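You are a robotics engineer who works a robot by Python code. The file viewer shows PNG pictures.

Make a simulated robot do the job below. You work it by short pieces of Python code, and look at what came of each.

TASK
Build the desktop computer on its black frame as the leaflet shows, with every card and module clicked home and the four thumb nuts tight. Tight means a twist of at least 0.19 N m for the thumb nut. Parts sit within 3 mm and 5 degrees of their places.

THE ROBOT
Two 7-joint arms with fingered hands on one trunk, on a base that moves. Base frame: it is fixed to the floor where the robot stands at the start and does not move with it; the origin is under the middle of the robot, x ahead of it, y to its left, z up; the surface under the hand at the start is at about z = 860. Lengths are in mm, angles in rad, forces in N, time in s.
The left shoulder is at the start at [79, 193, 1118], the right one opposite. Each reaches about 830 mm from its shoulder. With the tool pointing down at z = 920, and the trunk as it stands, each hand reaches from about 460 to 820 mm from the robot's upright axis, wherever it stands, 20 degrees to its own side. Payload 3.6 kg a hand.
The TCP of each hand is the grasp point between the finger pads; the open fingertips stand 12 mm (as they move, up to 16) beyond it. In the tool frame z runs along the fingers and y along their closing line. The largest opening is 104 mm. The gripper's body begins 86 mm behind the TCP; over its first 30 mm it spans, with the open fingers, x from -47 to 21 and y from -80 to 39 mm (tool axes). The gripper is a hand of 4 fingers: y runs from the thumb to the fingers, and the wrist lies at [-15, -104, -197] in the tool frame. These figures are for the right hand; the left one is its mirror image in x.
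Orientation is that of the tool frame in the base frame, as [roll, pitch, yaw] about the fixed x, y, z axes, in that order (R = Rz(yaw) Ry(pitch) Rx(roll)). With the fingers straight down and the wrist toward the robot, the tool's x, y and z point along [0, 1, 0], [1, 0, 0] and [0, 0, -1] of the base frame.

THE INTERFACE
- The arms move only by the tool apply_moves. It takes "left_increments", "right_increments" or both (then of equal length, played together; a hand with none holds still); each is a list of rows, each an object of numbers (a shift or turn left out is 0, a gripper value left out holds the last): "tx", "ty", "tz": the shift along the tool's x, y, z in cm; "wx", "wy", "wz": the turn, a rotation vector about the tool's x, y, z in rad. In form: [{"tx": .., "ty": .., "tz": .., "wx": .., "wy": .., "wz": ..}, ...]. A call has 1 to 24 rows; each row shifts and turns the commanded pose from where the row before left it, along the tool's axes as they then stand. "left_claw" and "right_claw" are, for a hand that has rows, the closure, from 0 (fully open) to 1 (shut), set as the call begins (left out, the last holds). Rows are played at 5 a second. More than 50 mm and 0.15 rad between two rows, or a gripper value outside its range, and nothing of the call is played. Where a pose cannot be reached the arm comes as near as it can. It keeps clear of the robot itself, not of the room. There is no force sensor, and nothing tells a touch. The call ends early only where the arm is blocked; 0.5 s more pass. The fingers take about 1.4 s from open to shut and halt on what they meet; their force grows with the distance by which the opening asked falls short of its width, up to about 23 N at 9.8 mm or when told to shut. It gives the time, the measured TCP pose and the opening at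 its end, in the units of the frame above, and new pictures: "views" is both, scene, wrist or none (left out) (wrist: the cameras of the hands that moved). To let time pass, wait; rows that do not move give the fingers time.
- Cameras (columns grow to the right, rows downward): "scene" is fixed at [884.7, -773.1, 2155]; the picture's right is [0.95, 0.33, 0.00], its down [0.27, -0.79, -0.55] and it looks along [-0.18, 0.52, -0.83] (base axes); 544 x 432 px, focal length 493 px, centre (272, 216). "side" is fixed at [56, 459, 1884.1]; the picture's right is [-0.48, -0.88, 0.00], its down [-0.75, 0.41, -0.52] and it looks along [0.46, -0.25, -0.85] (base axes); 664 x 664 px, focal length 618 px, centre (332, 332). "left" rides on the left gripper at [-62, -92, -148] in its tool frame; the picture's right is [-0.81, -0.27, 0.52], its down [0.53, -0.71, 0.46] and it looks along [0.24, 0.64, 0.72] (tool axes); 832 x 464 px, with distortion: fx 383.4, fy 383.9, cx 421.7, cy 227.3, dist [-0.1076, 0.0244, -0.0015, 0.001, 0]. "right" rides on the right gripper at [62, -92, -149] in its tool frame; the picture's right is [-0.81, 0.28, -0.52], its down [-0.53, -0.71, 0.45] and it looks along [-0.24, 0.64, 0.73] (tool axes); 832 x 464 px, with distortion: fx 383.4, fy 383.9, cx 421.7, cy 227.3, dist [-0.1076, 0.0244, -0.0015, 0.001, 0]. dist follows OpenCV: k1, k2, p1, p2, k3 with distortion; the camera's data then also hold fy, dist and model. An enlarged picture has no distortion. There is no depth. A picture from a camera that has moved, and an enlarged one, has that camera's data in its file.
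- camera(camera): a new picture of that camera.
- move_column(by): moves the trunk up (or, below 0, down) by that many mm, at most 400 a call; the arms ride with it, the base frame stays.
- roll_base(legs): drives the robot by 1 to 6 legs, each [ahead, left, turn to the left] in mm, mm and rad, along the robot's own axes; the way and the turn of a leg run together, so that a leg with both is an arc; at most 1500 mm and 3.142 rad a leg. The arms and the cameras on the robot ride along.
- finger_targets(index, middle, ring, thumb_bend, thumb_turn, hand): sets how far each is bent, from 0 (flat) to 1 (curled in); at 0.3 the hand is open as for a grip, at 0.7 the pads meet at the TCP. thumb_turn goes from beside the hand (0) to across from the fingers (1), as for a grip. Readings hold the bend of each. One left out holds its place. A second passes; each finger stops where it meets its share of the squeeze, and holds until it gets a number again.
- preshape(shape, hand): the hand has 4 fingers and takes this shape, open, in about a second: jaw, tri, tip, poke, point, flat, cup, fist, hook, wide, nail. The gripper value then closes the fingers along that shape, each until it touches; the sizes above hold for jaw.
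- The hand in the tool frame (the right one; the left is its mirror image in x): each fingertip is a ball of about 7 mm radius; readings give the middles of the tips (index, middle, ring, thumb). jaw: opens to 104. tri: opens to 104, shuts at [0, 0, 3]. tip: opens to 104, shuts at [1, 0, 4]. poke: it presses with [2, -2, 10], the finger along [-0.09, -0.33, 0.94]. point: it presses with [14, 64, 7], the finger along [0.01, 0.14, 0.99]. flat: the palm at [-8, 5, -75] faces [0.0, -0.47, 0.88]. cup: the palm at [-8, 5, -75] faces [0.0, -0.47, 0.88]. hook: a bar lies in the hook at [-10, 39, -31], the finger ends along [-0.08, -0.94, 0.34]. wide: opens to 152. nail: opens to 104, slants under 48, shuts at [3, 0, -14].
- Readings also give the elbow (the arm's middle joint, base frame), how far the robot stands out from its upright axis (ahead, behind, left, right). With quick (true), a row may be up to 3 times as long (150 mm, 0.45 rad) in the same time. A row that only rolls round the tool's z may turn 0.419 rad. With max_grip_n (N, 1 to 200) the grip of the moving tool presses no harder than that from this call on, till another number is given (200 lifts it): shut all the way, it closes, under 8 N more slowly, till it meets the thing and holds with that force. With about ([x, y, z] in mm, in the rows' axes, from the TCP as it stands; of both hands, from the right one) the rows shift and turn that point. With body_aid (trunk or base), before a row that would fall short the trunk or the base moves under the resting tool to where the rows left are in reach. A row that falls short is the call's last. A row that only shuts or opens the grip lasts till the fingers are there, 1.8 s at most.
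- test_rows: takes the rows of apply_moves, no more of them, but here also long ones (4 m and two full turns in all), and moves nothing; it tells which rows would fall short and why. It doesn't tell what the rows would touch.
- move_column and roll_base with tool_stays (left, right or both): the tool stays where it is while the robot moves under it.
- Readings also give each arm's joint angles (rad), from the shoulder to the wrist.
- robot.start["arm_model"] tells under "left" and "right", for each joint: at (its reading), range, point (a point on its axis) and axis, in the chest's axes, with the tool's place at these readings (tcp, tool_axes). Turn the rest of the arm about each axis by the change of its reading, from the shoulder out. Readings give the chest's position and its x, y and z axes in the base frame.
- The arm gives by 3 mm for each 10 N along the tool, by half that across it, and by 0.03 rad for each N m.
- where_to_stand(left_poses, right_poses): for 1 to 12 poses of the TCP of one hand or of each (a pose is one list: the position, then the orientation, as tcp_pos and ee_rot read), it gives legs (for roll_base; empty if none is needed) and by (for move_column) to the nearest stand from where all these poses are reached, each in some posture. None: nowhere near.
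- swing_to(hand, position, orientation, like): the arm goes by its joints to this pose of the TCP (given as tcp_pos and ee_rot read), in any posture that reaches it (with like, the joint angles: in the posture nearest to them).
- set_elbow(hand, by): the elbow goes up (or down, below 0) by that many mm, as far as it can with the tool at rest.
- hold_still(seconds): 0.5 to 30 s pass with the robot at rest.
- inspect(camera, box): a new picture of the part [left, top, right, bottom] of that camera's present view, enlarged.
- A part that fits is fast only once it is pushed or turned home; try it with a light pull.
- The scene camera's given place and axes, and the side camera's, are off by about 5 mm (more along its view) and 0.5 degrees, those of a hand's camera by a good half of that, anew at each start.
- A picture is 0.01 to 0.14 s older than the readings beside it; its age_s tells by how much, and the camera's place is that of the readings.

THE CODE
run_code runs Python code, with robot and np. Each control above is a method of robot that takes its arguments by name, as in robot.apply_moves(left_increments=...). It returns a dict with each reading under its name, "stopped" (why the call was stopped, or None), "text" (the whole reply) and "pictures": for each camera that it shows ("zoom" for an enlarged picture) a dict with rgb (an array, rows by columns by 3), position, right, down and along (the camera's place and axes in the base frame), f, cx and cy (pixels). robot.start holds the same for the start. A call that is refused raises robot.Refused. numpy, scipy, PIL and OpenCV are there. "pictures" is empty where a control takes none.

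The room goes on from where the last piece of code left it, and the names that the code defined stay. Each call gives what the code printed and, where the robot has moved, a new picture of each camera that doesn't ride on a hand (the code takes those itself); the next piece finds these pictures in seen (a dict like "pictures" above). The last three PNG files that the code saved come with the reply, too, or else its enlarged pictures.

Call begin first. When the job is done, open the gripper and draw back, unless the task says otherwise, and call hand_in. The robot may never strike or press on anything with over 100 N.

Request:
begin()

```text
The code runs in /workdir/runs/start0.
clock: 0.0
left_tcp_pos: [510.3, 231.7, 1150.3]
left_ee_rot: [-3.141, -0.002, 1.572]
left_width: 103.5
left_shape: jaw
left_bend: [0.3, 0.3, 0.3, 0.3, 0.97]
left_fingertips: [[-5.8, 57.9, 3.1], [10.8, 59.2, 4.1], [28.1, 60.3, -0.2], [0.6, -58.7, 2.2]]
left_joint angles: [2.084, 0.824, -0.675, 1.868, 1.211, -2.011, 0.757]
left_elbow: [307.6, 409.0, 1131.0]
right_tcp_pos: [538.2, -228.9, 1145.3]
right_ee_rot: [3.14, 0.0, 1.571]
right_width: 103.4
right_shape: jaw
right_bend: [0.3, 0.3, 0.3, 0.3, 0.97]
right_fingertips: [[6.1, 57.5, 2.1], [-10.9, 58.9, 4.2], [-28.0, 59.5, -0.2], [-0.1, -58.4, 1.5]]
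right_joint angles: [2.115, 0.812, -0.773, 1.785, -1.958, 1.922, -2.416]
right_elbow: [309.9, -406.4, 1135.4]
trunk travel left (down, up): [-350.0, 186.0]
robot x, y, heading: [-3.6, 1.8, 0.001]
stands out: [614.0, 273.0, 488.0, 484.0]
chest position: [62.1, 0.1, 1127.4]
chest axes: [[0.8515, 0.0, -0.5243], [0.0, 1.0, 0.0], [0.5243, 0.0, 0.8515]]
at 0 s; pictures: scene, side
```

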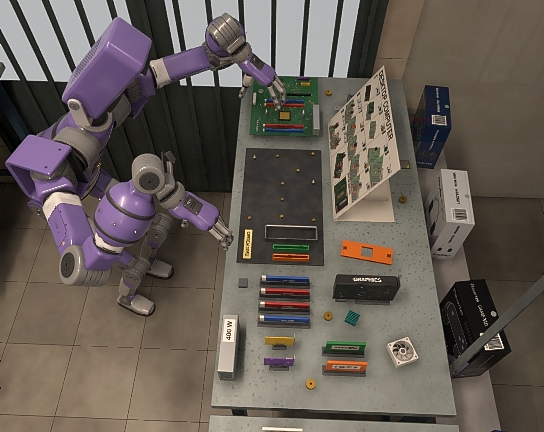

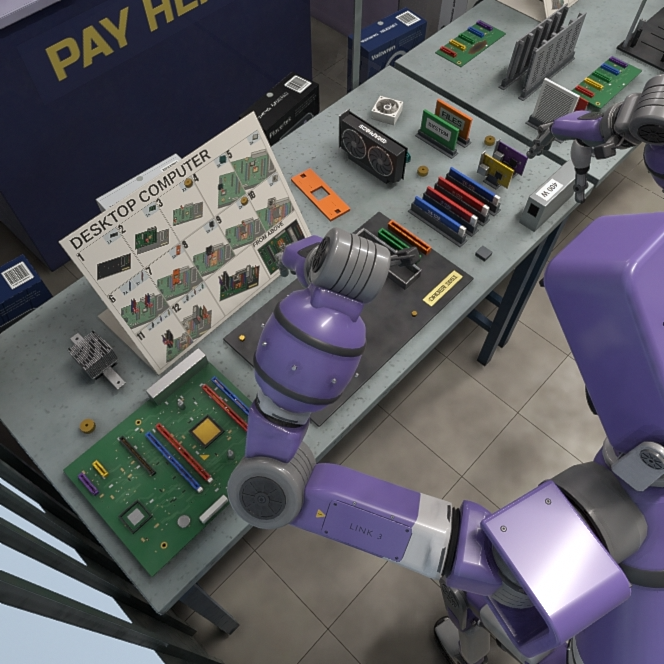

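```python
import os
from PIL import Image
print(robot.start.keys())
print(robot.start['arm_model'])
r=robot.inspect(camera='side',box=[50,100,320,380])
print(r['pictures']['zoom']['rgb'].shape, r['text'])
r=robot.inspect(camera='scene',box=[320,60,410,230])
```

```text
dict_keys(['stopped', 'text', 'clock', 'left_tcp_pos', 'left_ee_rot', 'left_width', 'left_shape', 'left_bend', 'left_fingertips', 'left_joint angles', 'left_elbow', 'right_tcp_pos', 'right_ee_rot', 'right_width', 'right_shape', 'right_bend', 'right_fingertips', 'right_joint angles', 'right_elbow', 'trunk travel left (down, up)', 'robot x, y, heading', 'stands out', 'chest position', 'chest axes', 'pictures', 'arm_model'])
{'left': {'at': [2.08305, 0.82467, -0.67614, 1.86803, 1.21056, -2.0101, 0.75677], 'range': [[-1.15192, 2.96706], [-0.40143, 2.56563], [-2.56563, 2.56563], [0.03491, 2.51327], [-2.86234, 2.86234], [-2.00713, 2.00713], [-3.00197, 3.00197]], 'point': [[20.0, 124.6, 0.0], [20.0, 192.6, 0.0], [75.4, 261.3, 31.1], [205.1, 409.3, 130.2], [207.4, 368.9, 218.0], [176.9, 247.3, 368.4], [228.1, 247.3, 348.3]], 'axis': [[0.0, -1.0, 0.0], [-0.4902, 0.0, 0.8716], [-0.5917, -0.7343, -0.3327], [0.806, -0.5295, -0.2647], [0.1559, 0.6212, -0.768], [-0.2503, -0.7273, -0.639], [-0.9311, 0.0, 0.3647]], 'slides': [False, False, False, False, False, False, False], 'tcp': [369.2, 232.3, 255.2], 'tool_axes': [[-0.0002, 1.0, -0.0004], [0.8516, 0.0003, 0.5241], [0.5241, -0.0002, -0.8516]]}, 'right': {'at': [2.11516, 0.81158, -0.77248, 1.78477, -1.95739, 1.92126, -2.41606], 'range': [[-1.15192, 2.96706], [-0.40143, 2.56563], [-2.56563, 2.56563], [0.03491, 2.51327], [-2.86234, 2.86234], [-2.00713, 2.00713], [-3.00197, 3.00197]], 'point': [[20.0, -124.6, 0.0], [20.0, -192.6, 0.0], [75.1, -260.5, 33.4], [205.5, -404.9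, 136.7], [216.7, -365.2, 224.1], [204.1, -243.1, 376.7], [255.4, -243.1, 356.7]], 'axis': [[0.0, -1.0, 0.0], [0.5179, 0.0, -0.8554], [0.5888, -0.7254, 0.3565], [-0.8059, -0.493, 0.3278], [-0.0644, 0.6234, 0.7792], [-0.2412, 0.748, -0.6183], [0.9316, -0.0002, -0.3636]], 'slides': [False, False, False, False, False, False, False], 'tcp': [396.6, -228.1, 263.7], 'tool_axes': [[0.0001, 1.0, -0.0002], [0.851, 0.0001, 0.5252], [0.5252, -0.0002, -0.851]]}}
(664, 664, 3) 2.37 times; it has an f, cx and cy of its own
at 0 s; pictures: 002_zoom.png, 003_zoom.png
```

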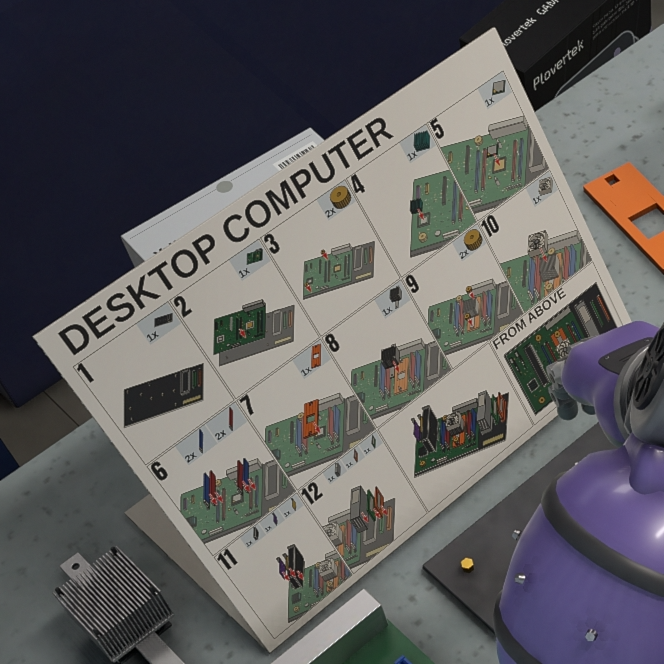

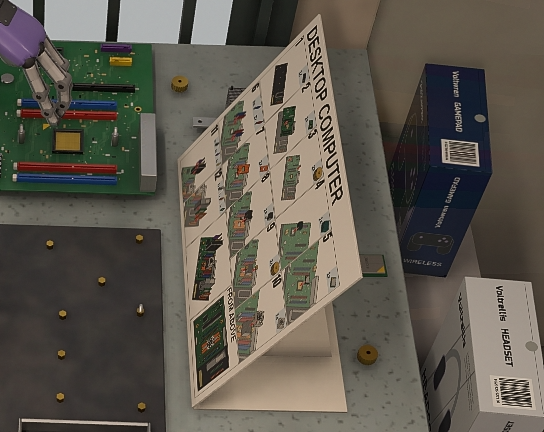

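```python
import cv2
def save(p,name):
    Image.fromarray(p['rgb'] if isinstance(p,dict) else p).save(name)
r=robot.camera(camera='left'); save(r['pictures']['left'],'l.png'); print({k:v for k,v in r['pictures']['left'].items() if k!='rgb'})
r=robot.camera(camera='right'); save(r['pictures']['right'],'r.png')
```

```text
{'position': array([ 418.5,  169.9, 1300.2]), 'right': array([-0.2753, -0.8112, -0.516 ]), 'down': array([-0.7135,  0.532 , -0.4558]), 'along': array([ 0.6443,  0.2427, -0.7252]), 'f': 383.4, 'cx': 421.7, 'cy': 227.3, 'fy': 383.9, 'dist': array([-0.1076,  0.0244, -0.0015,  0.001 ,  0.    ]), 'model': 'radial', 'age_s': 0.037}
at 0 s; pictures: l.png, r.png
```

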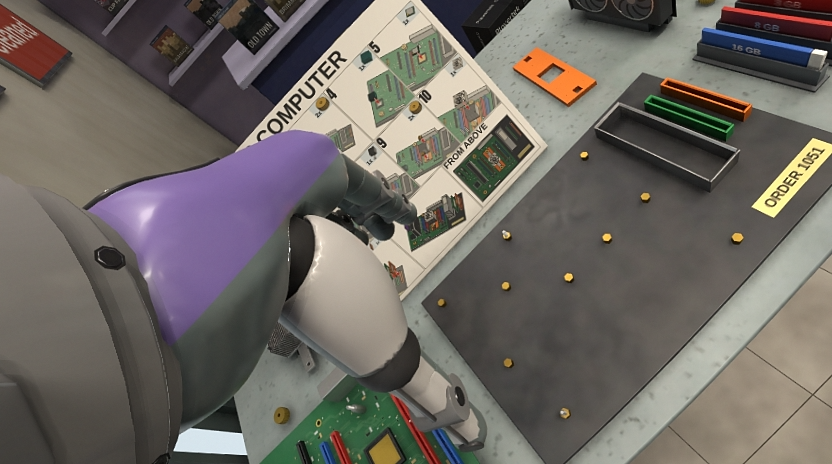

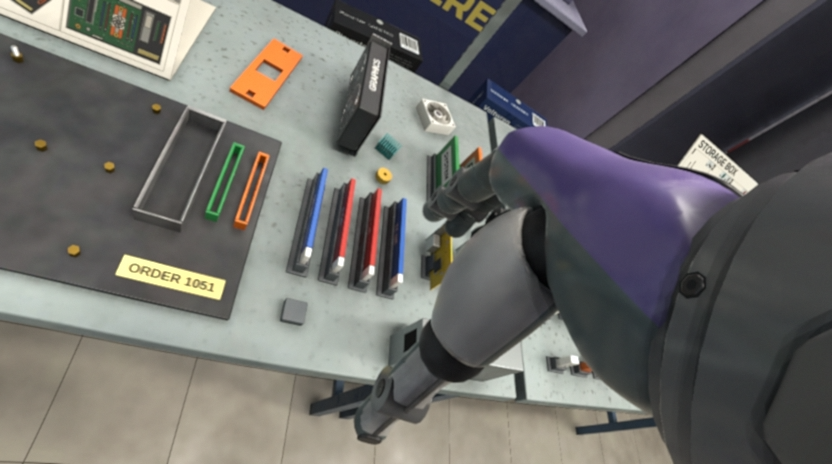

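```python
from scipy.spatial.transform import Rotation as Rot
import time
np.set_printoptions(precision=3,suppress=True,linewidth=160)
S={'last':robot.start}
def upd(r):
    if 'left_tcp_pos' in r or 'right_tcp_pos' in r:
        d=dict(S['last']); d.update({k:v for k,v in r.items() if k!='pictures'}); S['last']=d
    return r
def pose(h):
    r=S['last']; return np.array(r[h+'_tcp_pos'],float), Rot.from_euler('xyz',r[h+'_ee_rot']).as_matrix()
def ray(p,u,v):
    if 'dist' in p and p.get('dist') is not None and np.any(p['dist']):
        K=np.array([[p['f'],0,p['cx']],[0,p.get('fy',p['f']),p['cy']],[0,0,1]])
        x,y=cv2.undistortPointsIter(np.array([[[u,v]]],float),K,np.array(p['dist']),None,None,(cv2.TERM_CRITERIA_COUNT|cv2.TERM_CRITERIA_EPS,50,1e-9))[0,0]
    else:
        x=(u-p['cx'])/p['f']; y=(v-p['cy'])/p.get('fy',p['f'])
    d=x*np.array(p['right'])+y*np.array(p['down'])+np.array(p['along'])
    return np.array(p['position'],float), d/np.linalg.norm(d)
def onz(p,u,v,z):
    o,d=ray(p,u,v); return o+d*(z-o[2])/d[2]
def proj(p,X):
    X=np.atleast_2d(np.array(X,float))-p['position']
    c=np.stack([X@p['right'],X@p['down'],X@p['along']],1)
    x=c[:,0]/c[:,2]; y=c[:,1]/c[:,2]
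    if 'dist' in p and p.get('dist') is not None:
        k1,k2,p1,p2,k3=p['dist']; r2=x*x+y*y; k=1+k1*r2+k2*r2**2+k3*r2**3
        x,y=x*k+2*p1*x*y+p2*(r2+2*x*x), y*k+p1*(r2+2*y*y)+2*p2*x*y
    return np.stack([x*p['f']+p['cx'],y*p.get('fy',p['f'])+p['cy']],1).squeeze()
def tri(obs):
    A=np.zeros((3,3)); b=np.zeros(3); R=[]
    for p,u,v in obs:
        o,d=ray(p,u,v); M=np.eye(3)-np.outer(d,d); A+=M; b+=M@o; R.append((o,M))
    X=np.linalg.solve(A,b)
    return X,[float(np.linalg.norm(M@(X-o))) for o,M in R]
def cam(c):
    return robot.camera(camera=c)['pictures'][c]
def zoom(c,box,name=None):
    p=robot.inspect(camera=c,box=[int(b) for b in box])['pictures']['zoom']
    if name: save(p,name)
    return p
a=zoom('left',[290,0,550,145],'a.png'); print({k:v for k,v in a.items() if k!='rgb'},a['rgb'].shape)
a=zoom('left',[380,110,560,260],'b.png')
a=zoom('side',[110,200,220,310],'c.png')
```

```text
{'position': array([ 418.5,  169.9, 1300.2]), 'right': array([-0.275, -0.811, -0.516]), 'down': array([-0.714,  0.532, -0.456]), 'along': array([ 0.644,  0.243, -0.725]), 'f': 1135.8, 'cx': 422.2, 'cy': 705.3, 'age_s': 0.037} (461, 832, 3)
at 0 s; pictures: a.png, b.png, c.png
```

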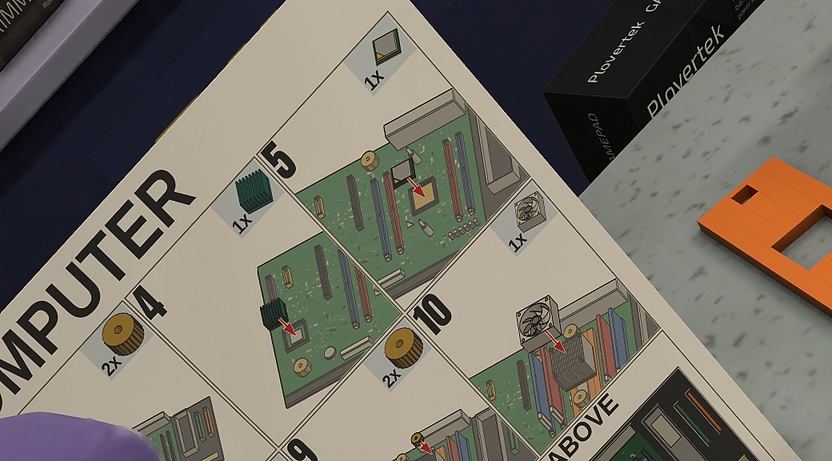

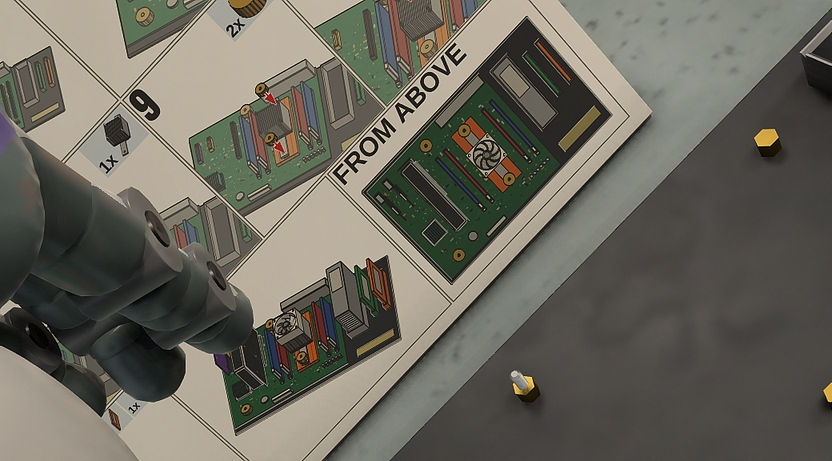

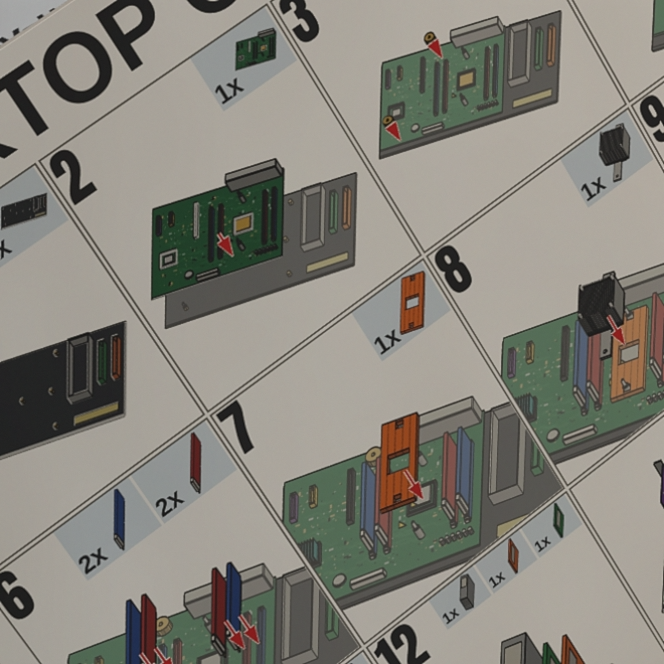

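```python
sc=cam('scene'); sd=cam('side')
a=zoom('scene',[205,230,435,410],'a.png')
b=zoom('side',[280,80,600,300],'b.png')
c=zoom('side',[40,310,300,590],'c.png')
for n,(u,v) in dict(gray=(243,283),nutA=(328,316),nutB=(311,384),nutC=(328,92),nutD=(402,199),cpu=(405,165),teal=(352,318),fan=(402,350),orange=(366,251),fr1=(237,264),fr2=(324,265),fr3=(322,151),fr4=(245,148),tbl1=(212,407),tbl2=(457,415),tbl3=(402,79)).items(): print(n,onz(sc,u,v,860))
```

```text
gray [ 600.902 -206.727  860.   ]
nutA [ 860.42  -224.274  860.   ]
nutB [ 868.29  -417.337  860.   ]
nutC [621.53 643.5  860.  ]
nutD [980.107 239.818 860.   ]
cpu [963.193 383.774 860.   ]
teal [ 924.942 -208.273  860.   ]
fan [1073.022 -252.78   860.   ]
orange [913.592  13.23  860.   ]
fr1 [ 561.99 -154.53  860.  ]
fr2 [806.741 -73.811 860.   ]
fr3 [680.179 352.404 860.   ]
fr4 [423.433 278.537 860.   ]
tbl1 [ 649.419 -552.431  860.   ]
tbl2 [1233.228 -371.567  860.   ]
tbl3 [873.149 806.875 860.   ]
at 0 s; pictures: a.png, b.png, c.png
```

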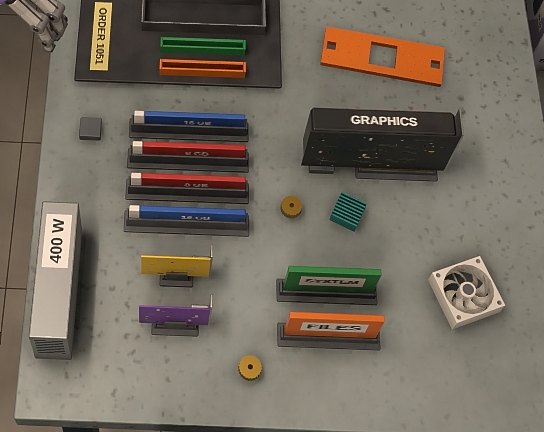

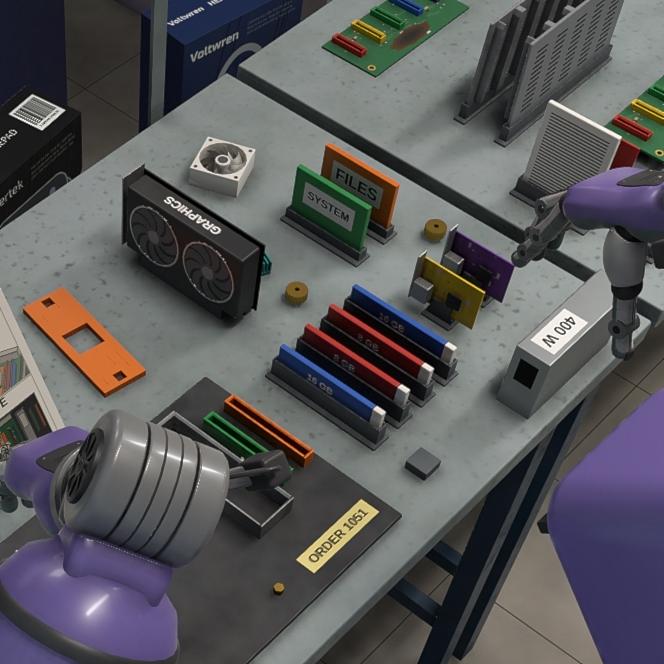

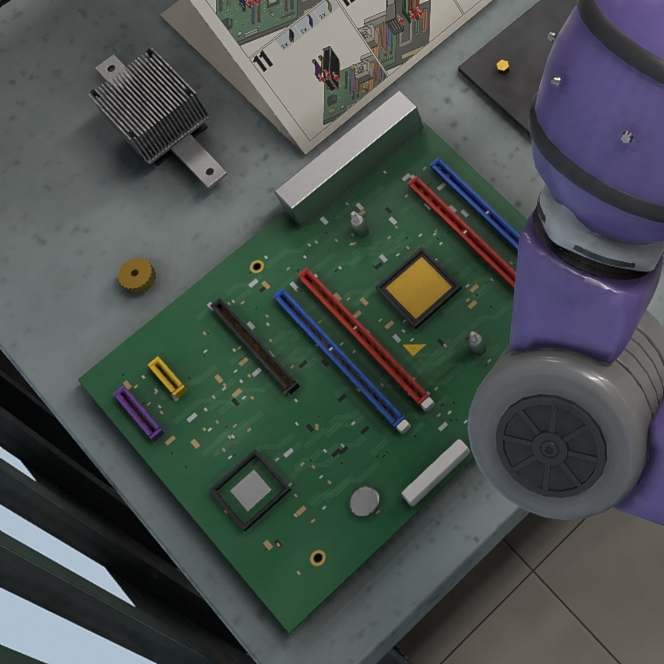

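```python
def rows_to(p0,R0,p1,R1,step=40.,astep=0.12,n=None):
    p0=np.array(p0,float);p1=np.array(p1,float)
    rv=Rot.from_matrix(R0.T@R1).as_rotvec()
    if n is None: n=max(1,int(np.ceil(np.linalg.norm(p1-p0)/step-1e-9)),int(np.ceil(np.linalg.norm(rv)/astep-1e-9)))
    rows=[];R=R0.copy(); dR=Rot.from_rotvec(rv/n).as_matrix()
    for i in range(n):
        t=R.T@((p1-p0)/n)/10
        rows.append(dict(tx=float(t[0]),ty=float(t[1]),tz=float(t[2]),wx=float(rv[0]/n),wy=float(rv[1]/n),wz=float(rv[2]/n)))
        R=R@dR
    return rows
def Rz(a): return Rot.from_euler('z',a,degrees=True).as_matrix()
def Rx(a): return Rot.from_euler('x',a,degrees=True).as_matrix()
def Ry(a): return Rot.from_euler('y',a,degrees=True).as_matrix()
R_DOWN=np.array([[0,1,0],[1,0,0],[0,0,-1.]])
def down(yaw): return Rz(yaw)@R_DOWN
p,R=pose('left')
rows=rows_to(p,R,p+[-20,120,40],R)
print(robot.test_rows(left_increments=rows)['text'])
r=upd(robot.apply_moves(left_increments=rows,views='wrist'))
print(r['text']); save(r['pictures']['left'],'l.png')
```

```text
every row is in reach
left fingertips at the last pose, as now bent (base frame): [[548.0, 346.0, 1188.0], [549.0, 363.0, 1187.0], [550.0, 380.0, 1191.0], [431.0, 352.0, 1189.0]]
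clock: 1.3
left_tcp_pos: [491.2, 353.1, 1190.4]
left_ee_rot: [-3.141, 0.0, 1.572]
left_width: 103.5
left_shape: jaw
left_bend: [0.3, 0.3, 0.3, 0.3, 0.97]
left_fingertips: [[-5.8, 57.9, 3.1], [10.8, 59.2, 4.1], [28.1, 60.3, -0.2], [0.6, -58.7, 2.2]]
left_joint angles: [2.262, 1.119, -0.817, 1.686, 1.388, -1.883, 0.457]
left_elbow: [230.7, 466.5, 1165.6]
right_tcp_pos: [538.3, -228.9, 1145.1]
right_ee_rot: [-3.141, 0.0, 1.571]
right_width: 103.4
right_shape: jaw
right_bend: [0.3, 0.3, 0.3, 0.3, 0.97]
right_fingertips: [[6.1, 57.5, 2.1], [-10.9, 58.9, 4.2], [-28.0, 59.5, -0.2], [-0.1, -58.4, 1.5]]
right_joint angles: [2.093, 0.817, -0.77, 1.794, -1.963, 1.913, -2.414]
right_elbow: [307.1, -406.9, 1139.8]
left joints allow a turn about the tool's z of: [1.396, -0.873]
trunk travel left (down, up): [-350.0, 186.0]
robot x, y, heading: [-3.6, 1.8, 0.001]
stands out: [614.0, 272.0, 537.0, 485.0]
chest position: [61.8, -0.4, 1133.3]
chest axes: [[0.8545, 0.0, -0.5195], [0.0, 1.0, 0.0], [0.5195, 0.0, 0.8545]]
at 1 s; pictures: scene, side, l.png
```

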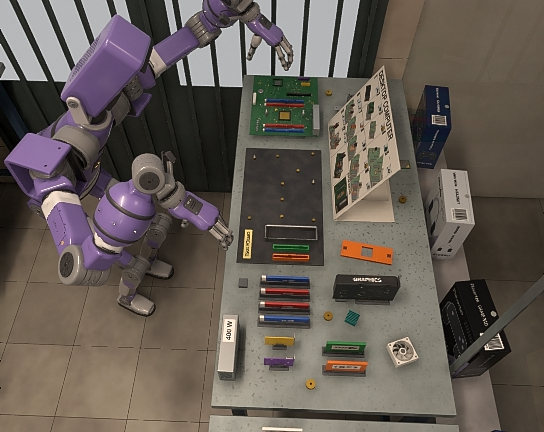

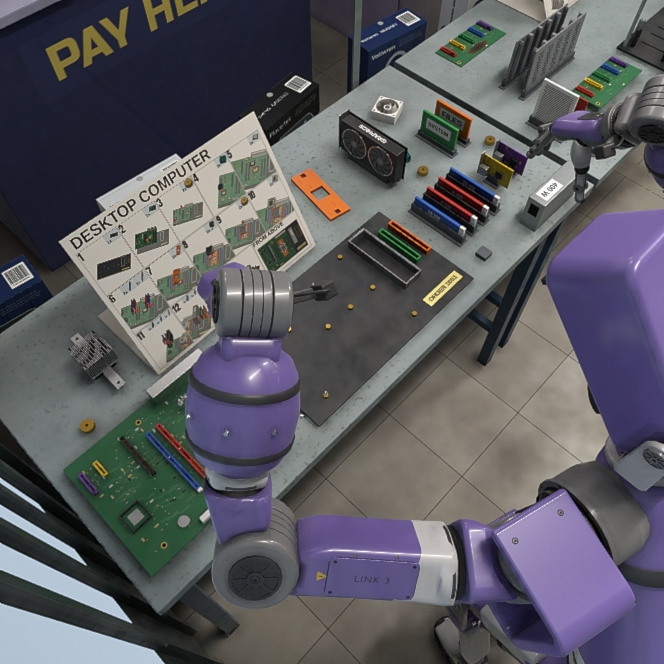

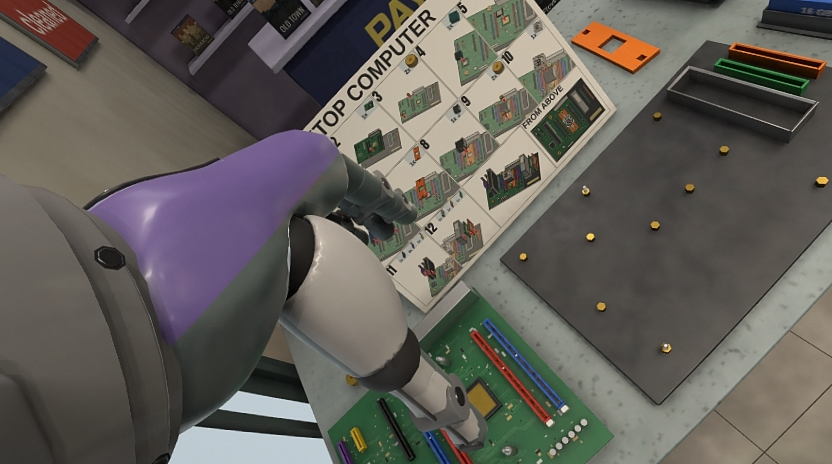

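```python
LC=[tri([(sd,*a),(sc,*b)]) for a,b in [((62,241),(384,66)),((254,112),(397,171)),((316,246),(334,220)),((160,375),(329,120))]]
for c in LC: print(c)
p,R=pose('left')
rows=rows_to(p,R,[490,440,1120],down(30))
print(robot.test_rows(left_increments=rows)['text'])
r=upd(robot.apply_moves(left_increments=rows,views='wrist'))
print(pose('left')); save(r['pictures']['left'],'l.png')
```

```text
(array([ 811.818,  526.554, 1125.901]), [2.0665411969342, 2.066541196934332])
(array([ 936.422,  129.024, 1123.86 ]), [8.436953949918989, 8.436953949919118])
(array([796.476,  86.037, 869.699]), [3.2722395526329673, 3.272239552633089])
(array([666.064, 483.545, 878.433]), [1.5509456140871816, 1.5509456140872095])
every row is in reach
left fingertips at the last pose, as now bent (base frame): [[542.0, 463.0, 1118.0], [535.0, 478.0, 1117.0], [527.0, 493.0, 1121.0], [438.0, 410.0, 1119.0]]
(array([ 490.4,  439.2, 1119.4]), array([[-0.497,  0.868,  0.   ],
       [ 0.868,  0.497, -0.003],
       [-0.003, -0.002, -1.   ]]))
at 3 s; pictures: scene, side, l.png
```

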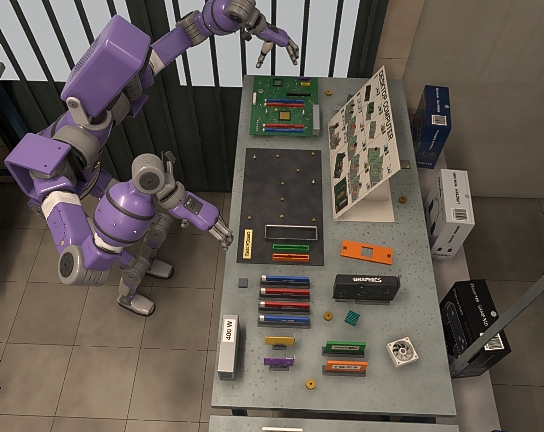

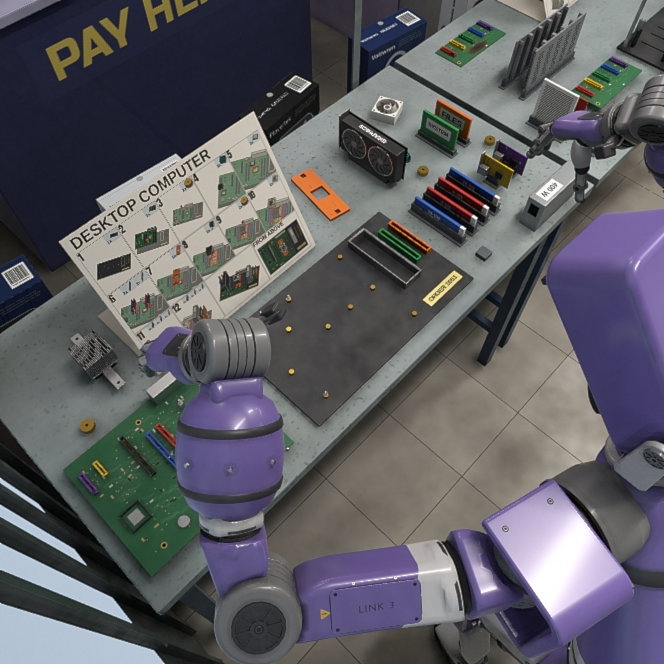

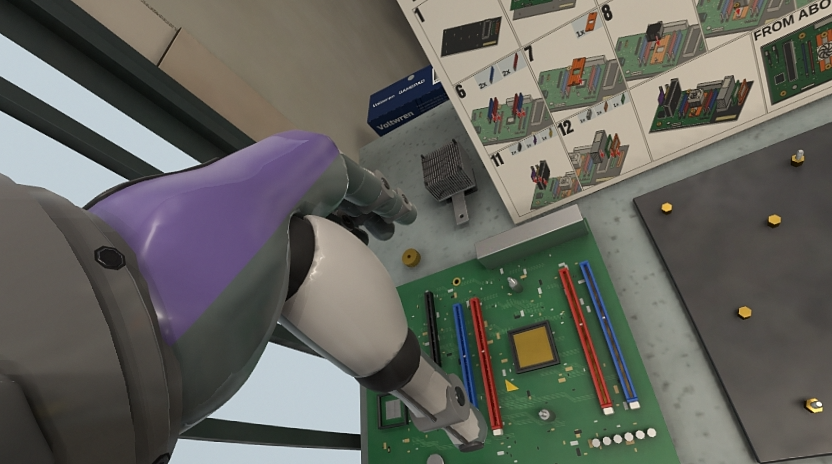

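```python
def warp(p,O,ex,ey,w,h,s):
    # O top-left 3D corner, ex, ey unit vectors (picture right, down), w,h mm, s px/mm
    W,H=int(w*s),int(h*s)
    gx,gy=np.meshgrid((np.arange(W)+.5)/s,(np.arange(H)+.5)/s)
    X=np.array(O)+gx.reshape(-1,1)*np.array(ex)+gy.reshape(-1,1)*np.array(ey)
    uv=proj(p,X).reshape(H,W,2).astype(np.float32)-0.5
    return cv2.remap(p['rgb'],uv[...,0],uv[...,1],cv2.INTER_CUBIC)
def zoomto(c,p,X,m=4):
    uv=np.atleast_2d(proj(p,X)); H,W=p['rgb'].shape[:2]
    b=[max(0,uv[:,0].min()-m),max(0,uv[:,1].min()-m),min(W,uv[:,0].max()+m),min(H,uv[:,1].max()+m)]
    return zoom(c,b)
TL,TR,BR,BL=[c[0] for c in LC]
lex=(TR-TL+BR-BL); LW=np.linalg.norm(lex)/2; lex/=np.linalg.norm(lex)
ley=(BL-TL+BR-TR); LH=np.linalg.norm(ley)/2; ley/=np.linalg.norm(ley)
print(LW,LH)
def leaf(c,p,x,y,w,h,s):
    O=TL+lex*x+ley*y
    z=zoomto(c,p,[O,O+lex*w,O+ley*h,O+lex*w+ley*h])
    return warp(z,O,lex,ley,w,h,s)
pl=cam('left')
save(leaf('left',pl,0,195,175,105,6),'a.png')
save(leaf('left',pl,165,195,250,105,5),'b.png')
save(leaf('left',pl,0,115,175,95,6),'c.png')
```

```text
417.5029425701282 291.82666287150323
at 3 s; pictures: a.png, b.png, c.png
```

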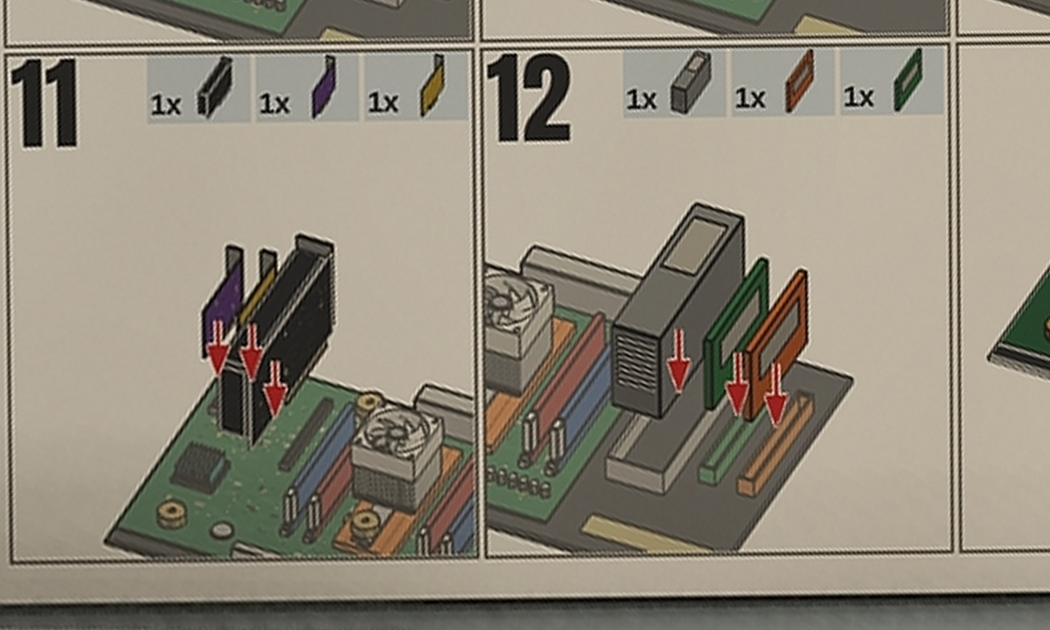

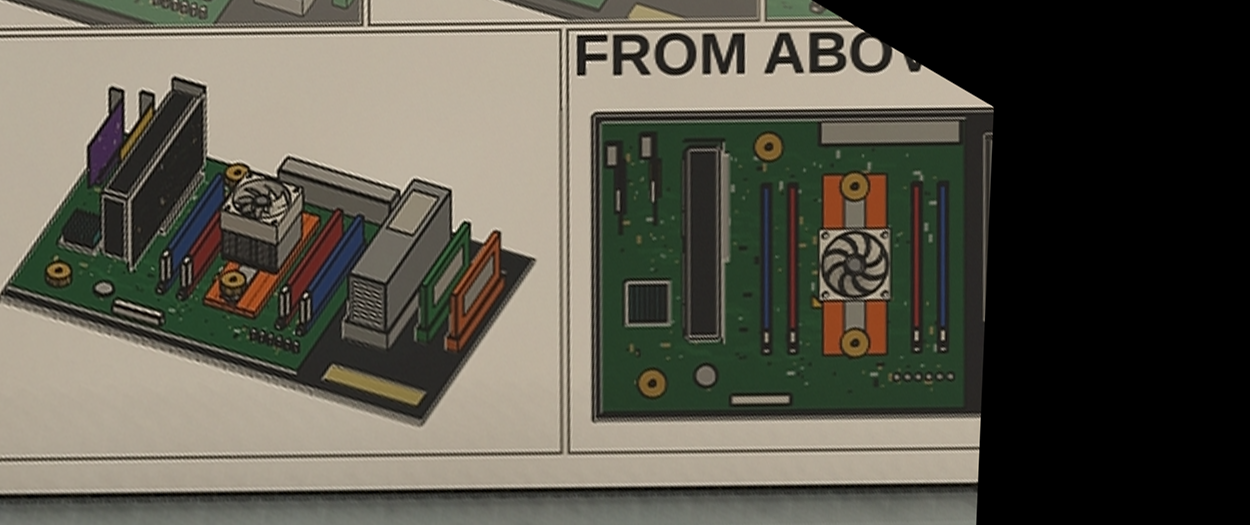

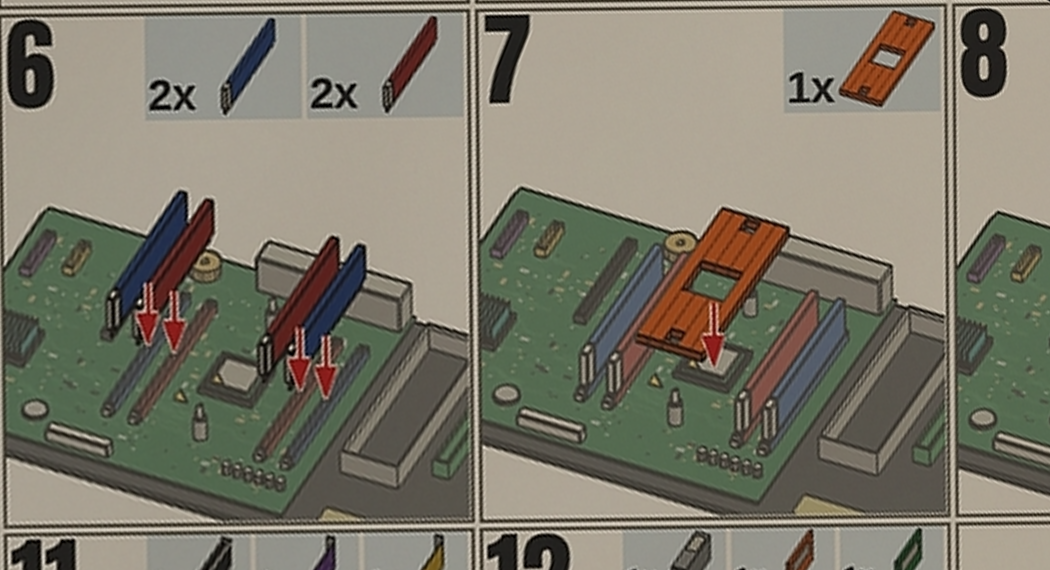

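```python
sd=cam('side')
save(np.hstack([leaf('side',sd,80+i*84,38,88,90,5) for i in range(2)]),'a.png')
save(np.hstack([leaf('side',sd,248+i*82,38,88,90,6) for i in range(2)]),'b.png')
save(np.hstack([leaf('side',sd,165+i*82,120,88,88,5) for i in range(3)]),'c.png')
```

```text
at 3 s; pictures: a.png, b.png, c.png
```

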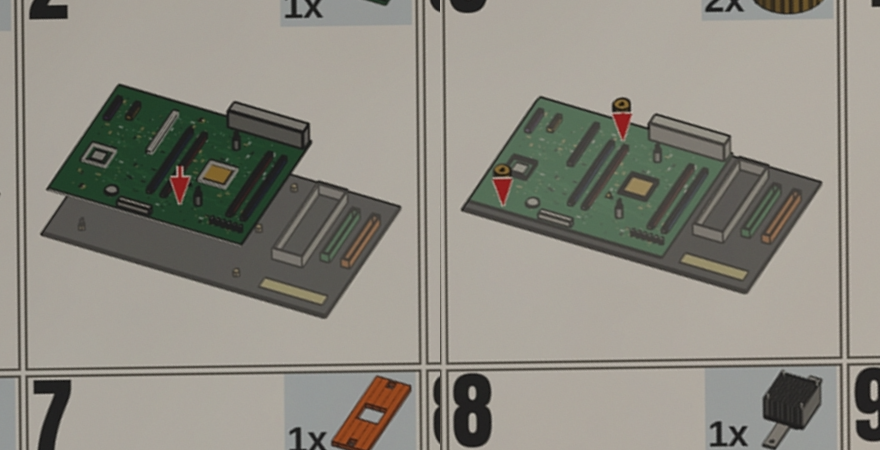

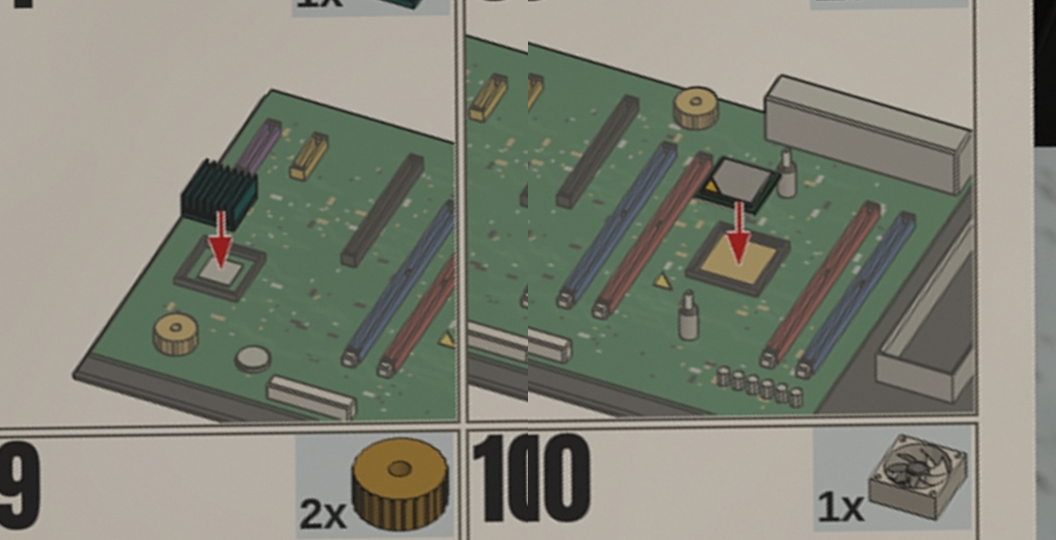

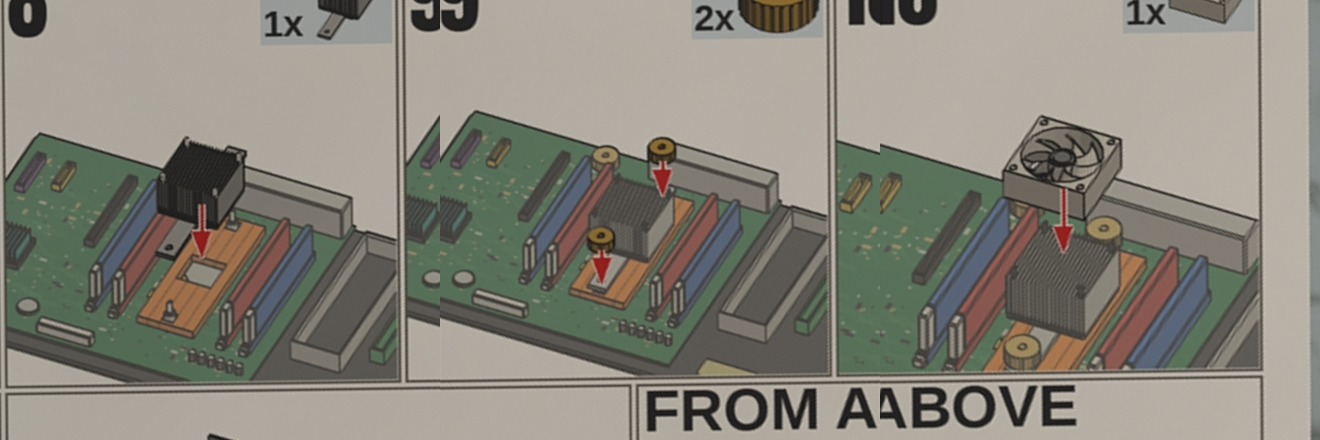

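```python
TH=18.0
RT=Rz(TH)
def B(u,v=None,z=None):
    q=np.array(u if v is None else [u,v,z],float); return q@RT.T
def T(X): return np.array(X,float)@RT
a=zoom('scene',[330,140,440,230],'a.png')
b=zoom('scene',[205,250,295,322],'b.png')
c=zoom('side',[40,280,170,440],'c.png')
for c_ in LC: print(T(c_[0]))
```

```text
[ 934.799  249.917 1125.901]
[ 930.46  -166.661 1123.86 ]
[ 784.081 -164.299  869.699]
[782.888 254.053 878.433]
at 3 s; pictures: a.png, b.png, c.png
```

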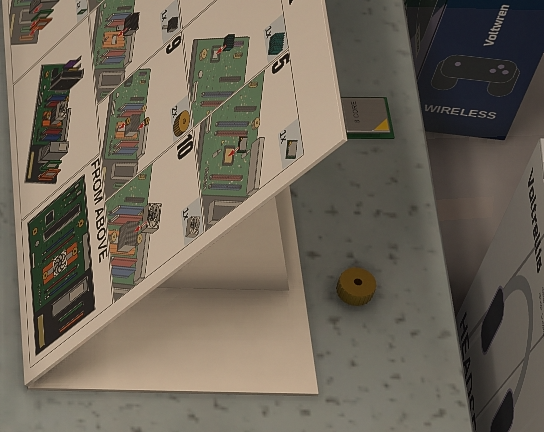

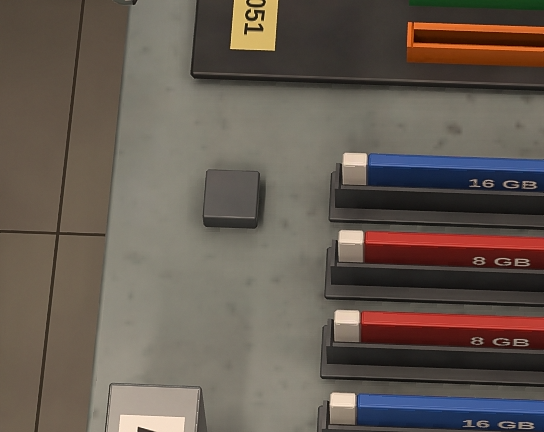

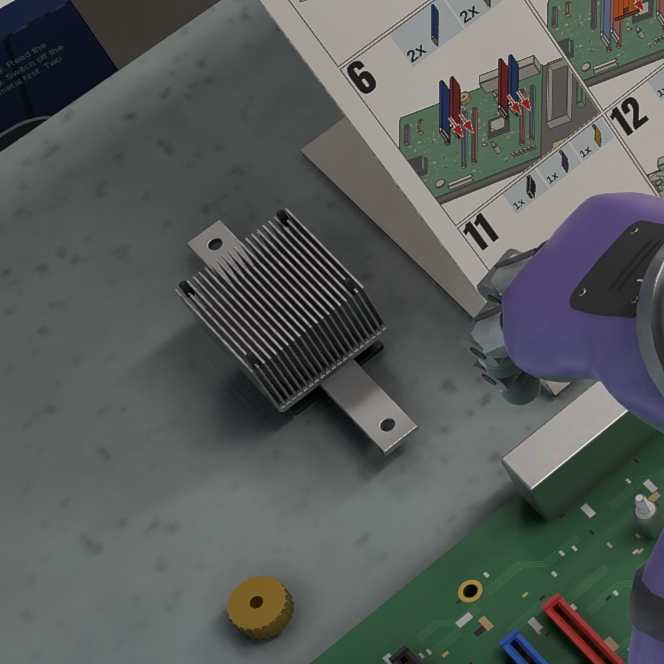

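```python
a=zoom('scene',[0,80,280,340],'a.png')
b=zoom('side',[330,300,664,664],'b.png')
def eul(R): return Rot.from_matrix(R).as_euler('xyz').tolist()
def P6(p,R): return list(map(float,p))+eul(R)
def Dn(yaw): return down(TH+yaw)
for nm,X in dict(cpu=(1030,68,866),nutD=(1000,-80,868)).items():
  for h in ['left','right']:
    for yaw in [-90,90,0]:
        r=robot.where_to_stand(**{h+'_poses':[P6(B(X),Dn(yaw))]})
        print(nm,h,yaw,r['text'])
```

```text
cpu left -90 legs: [[375.0, 150.0, 0.0]]
by: 0.0
cpu left 90 legs: [[375.0, 0.0, 0.0], [0.0, 0.0, -0.262]]
by: 0.0
cpu left 0 legs: [[300.0, 150.0, 0.0]]
by: 0.0
cpu right -90 legs: [[300.0, 225.0, 0.0], [0.0, 0.0, 1.047]]
by: 0.0
cpu right 90 legs: [[375.0, 150.0, 0.0], [0.0, 0.0, 1.047]]
by: 100.0
cpu right 0 legs: [[375.0, 225.0, 0.0], [0.0, 0.0, 0.262]]
by: 0.0
nutD left -90 legs: [[450.0, 75.0, 0.0]]
by: 100.0
nutD left 90 legs: [[450.0, -150.0, 0.0]]
by: 0.0
nutD left 0 legs: [[300.0, 0.0, 0.0]]
by: -100.0
nutD right -90 legs: [[375.0, 300.0, 0.0], [0.0, 0.0, 0.524]]
by: 100.0
nutD right 90 legs: [[375.0, 150.0, 0.0], [0.0, 0.0, 0.524]]
by: 0.0
nutD right 0 legs: [[375.0, 150.0, 0.0]]
by: 0.0
at 3 s; pictures: scene, side, a.png, b.png
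```

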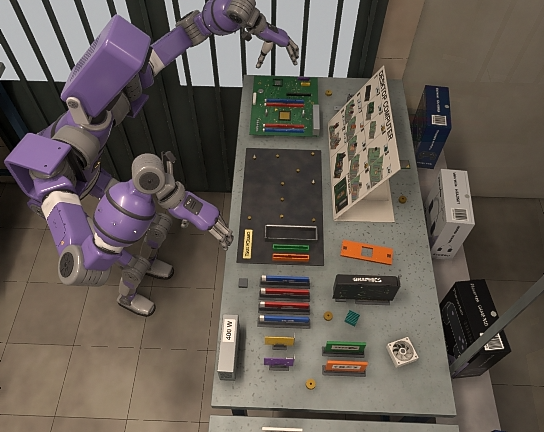

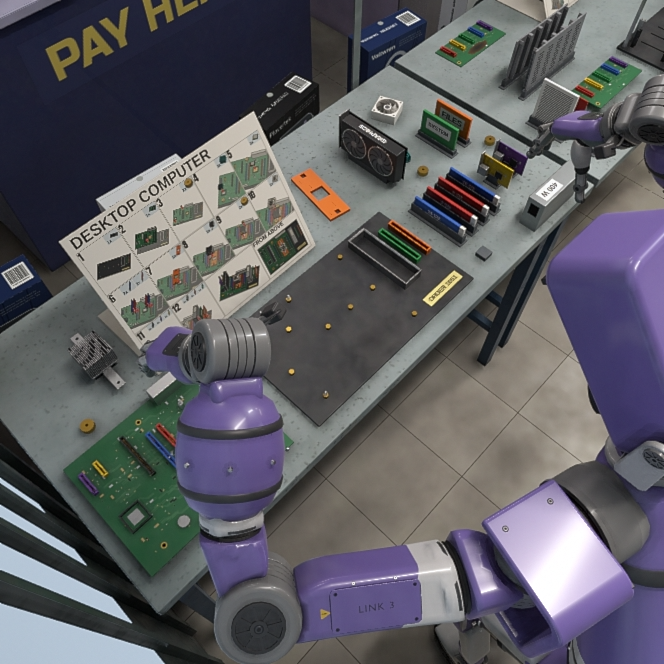

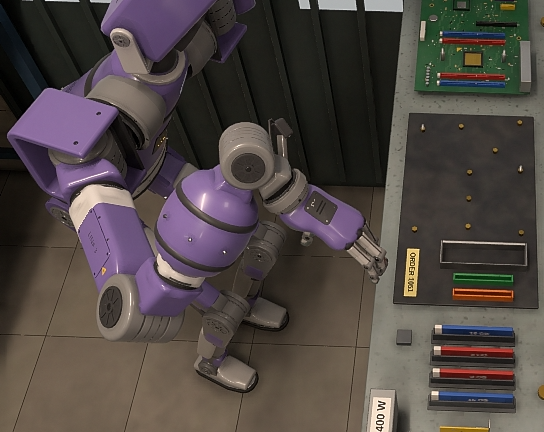

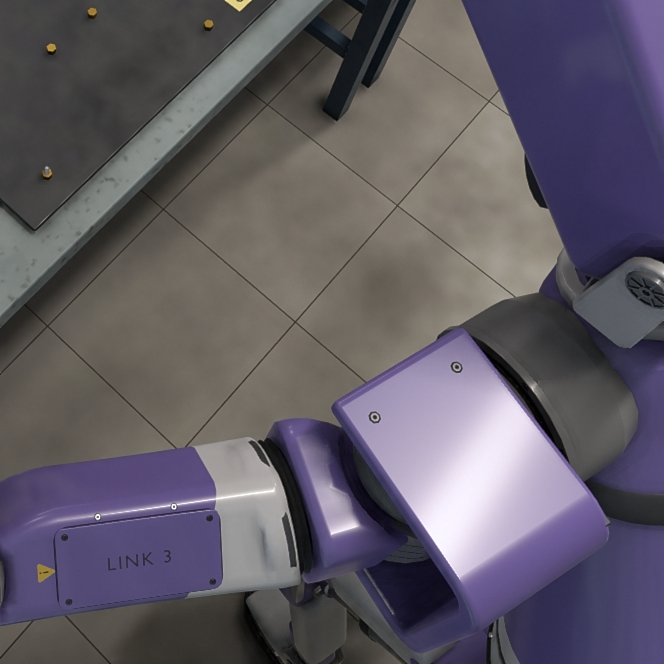

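```python
for uv in [(228,192),(120,187),(60,185)]: print('fence foot',T(onz(sc,*uv,0)))
AM=robot.start['arm_model']
def chest(r=None):
    r=r or S['last']; return np.array(r['chest position'],float), np.array(r['chest axes'],float).T
def fk(h,q,ch=None):
    m=AM[h]; cp,cR=ch if ch is not None else chest()
    R=np.eye(3); t=np.zeros(3); pts=[]; axs=[]
    for i in range(7):
        a=np.array(m['axis'][i]); a=a/np.linalg.norm(a); p=np.array(m['point'][i])
        pts.append(cp+cR@(R@p+t)); axs.append(cR@R@a)
        Ri=Rot.from_rotvec(a*(q[i]-m['at'][i])).as_matrix()
        t=t+R@(p-Ri@p); R=R@Ri
    return cp+cR@(R@np.array(m['tcp'])+t), cR@R@np.array(m['tool_axes']).T, np.array(pts), np.array(axs)
for h in ['left','right']:
    p,R,pts,axs=fk(h,S['last'][h+'_joint angles']); print(p,pose(h)[0],Rot.from_matrix(R.T@pose(h)[1]).as_rotvec()); print((pts-p)@R)
p,R=pose('left')
r=upd(robot.apply_moves(left_increments=rows_to(p,R,[500,230,1150],down(0))))
for by in [90,90,-180,-90]:
    r=upd(robot.move_column(by=by)); print(by,r['stopped'],r['chest position'],np.degrees(np.arcsin(r['chest axes'][2][0])),r['left_tcp_pos'],r['right_tcp_pos'],r['trunk travel left (down, up)'],r['stands out'])
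r=upd(robot.move_column(by=90)); print(r['text'])
```

```text
fence foot [336.045 575.788   0.   ]
fence foot [-256.474  599.42     0.   ]
fence foot [-587.894  607.367    0.   ]
[ 490.531  438.236 1119.415] [ 490.4  439.2 1119.4] [-0.001 -0.    -0.001]
[[ -68.092 -513.341   -2.153]
 [  -9.061 -479.595   -2.395]
 [  57.242 -413.577   -1.876]
 [ 195.932 -243.238  -18.893]
 [ 149.493 -182.828  -78.412]
 [  15.006 -104.434 -197.21 ]
 [  15.002  -71.365 -153.255]]
[ 538.653 -228.027 1144.556] [ 538.1 -228.8 1145.3] [-0.001 -0.     0.001]
[[ 103.509 -459.919   21.338]
 [  35.509 -459.98    21.316]
 [ -32.668 -395.851   22.835]
 [-177.806 -230.978    5.95 ]
 [-137.75  -174.965  -61.879]
 [ -15.031 -104.483 -197.284]
 [ -15.025  -71.327 -153.316]]
90 None [39.8, 0.0, 1229.8] 23.209855183205413 [499.4, 228.9, 1239.7] [540.0, -228.5, 1232.5] [-450.0, 86.0] [615.0, 260.0, 483.0, 489.0]
90 None [-15.4, -0.8, 1314.2] 6.978679746692753 [500.9, 230.8, 1323.7] [540.8, -228.5, 1317.6] [-536.0, 0.0] [616.0, 260.0, 449.0, 467.0]
-180 None [61.3, -1.2, 1134.8] 31.178098115909304 [498.7, 229.2, 1148.0] [539.3, -228.7, 1141.1] [-356.0, 180.0] [614.0, 271.0, 494.0, 495.0]
-90 None [76.0, -0.9, 1048.0] 35.944406858334204 [500.5, 230.3, 1057.4] [538.5, -228.2, 1052.1] [-266.0, 270.0] [614.0, 290.0, 501.0, 500.0]
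clock: 14.0
left_tcp_pos: [498.2, 230.2, 1146.9]
left_ee_rot: [-3.138, -0.002, 1.575]
left_width: 103.5
left_shape: jaw
left_bend: [0.3, 0.3, 0.3, 0.3, 0.97]
left_fingertips: [[-5.8, 57.9, 3.1], [10.8, 59.2, 4.1], [28.1, 60.3, -0.2], [0.6, -58.7, 2.2]]
left_joint angles: [2.042, 0.852, -0.667, 1.936, 1.227, -2.009, 0.798]
left_elbow: [297.7, 414.6, 1129.4]
right_tcp_pos: [537.9, -227.5, 1139.3]
right_ee_rot: [-3.139, 0.006, 1.571]
right_width: 103.7
right_shape: jaw
right_bend: [0.3, 0.3, 0.3, 0.3, 0.97]
right_fingertips: [[6.1, 57.5, 2.1], [-10.9, 58.9, 4.2], [-28.0, 59.5, -0.2], [-0.1, -58.4, 1.5]]
right_joint angles: [2.159, 0.869, -0.892, 1.806, -1.904, 1.838, -2.382]
right_elbow: [294.9, -413.7, 1151.4]
trunk travel left (down, up): [-356.0, 180.0]
robot x, y, heading: [-3.6, 1.8, 0.001]
stands out: [614.0, 271.0, 494.0, 494.0]
chest position: [60.7, -0.5, 1134.3]
chest axes: [[0.8549, 0.0, -0.5188], [0.0, 1.0, 0.0], [0.5188, 0.0, 0.8549]]
at 14 s; pictures: scene, side
```

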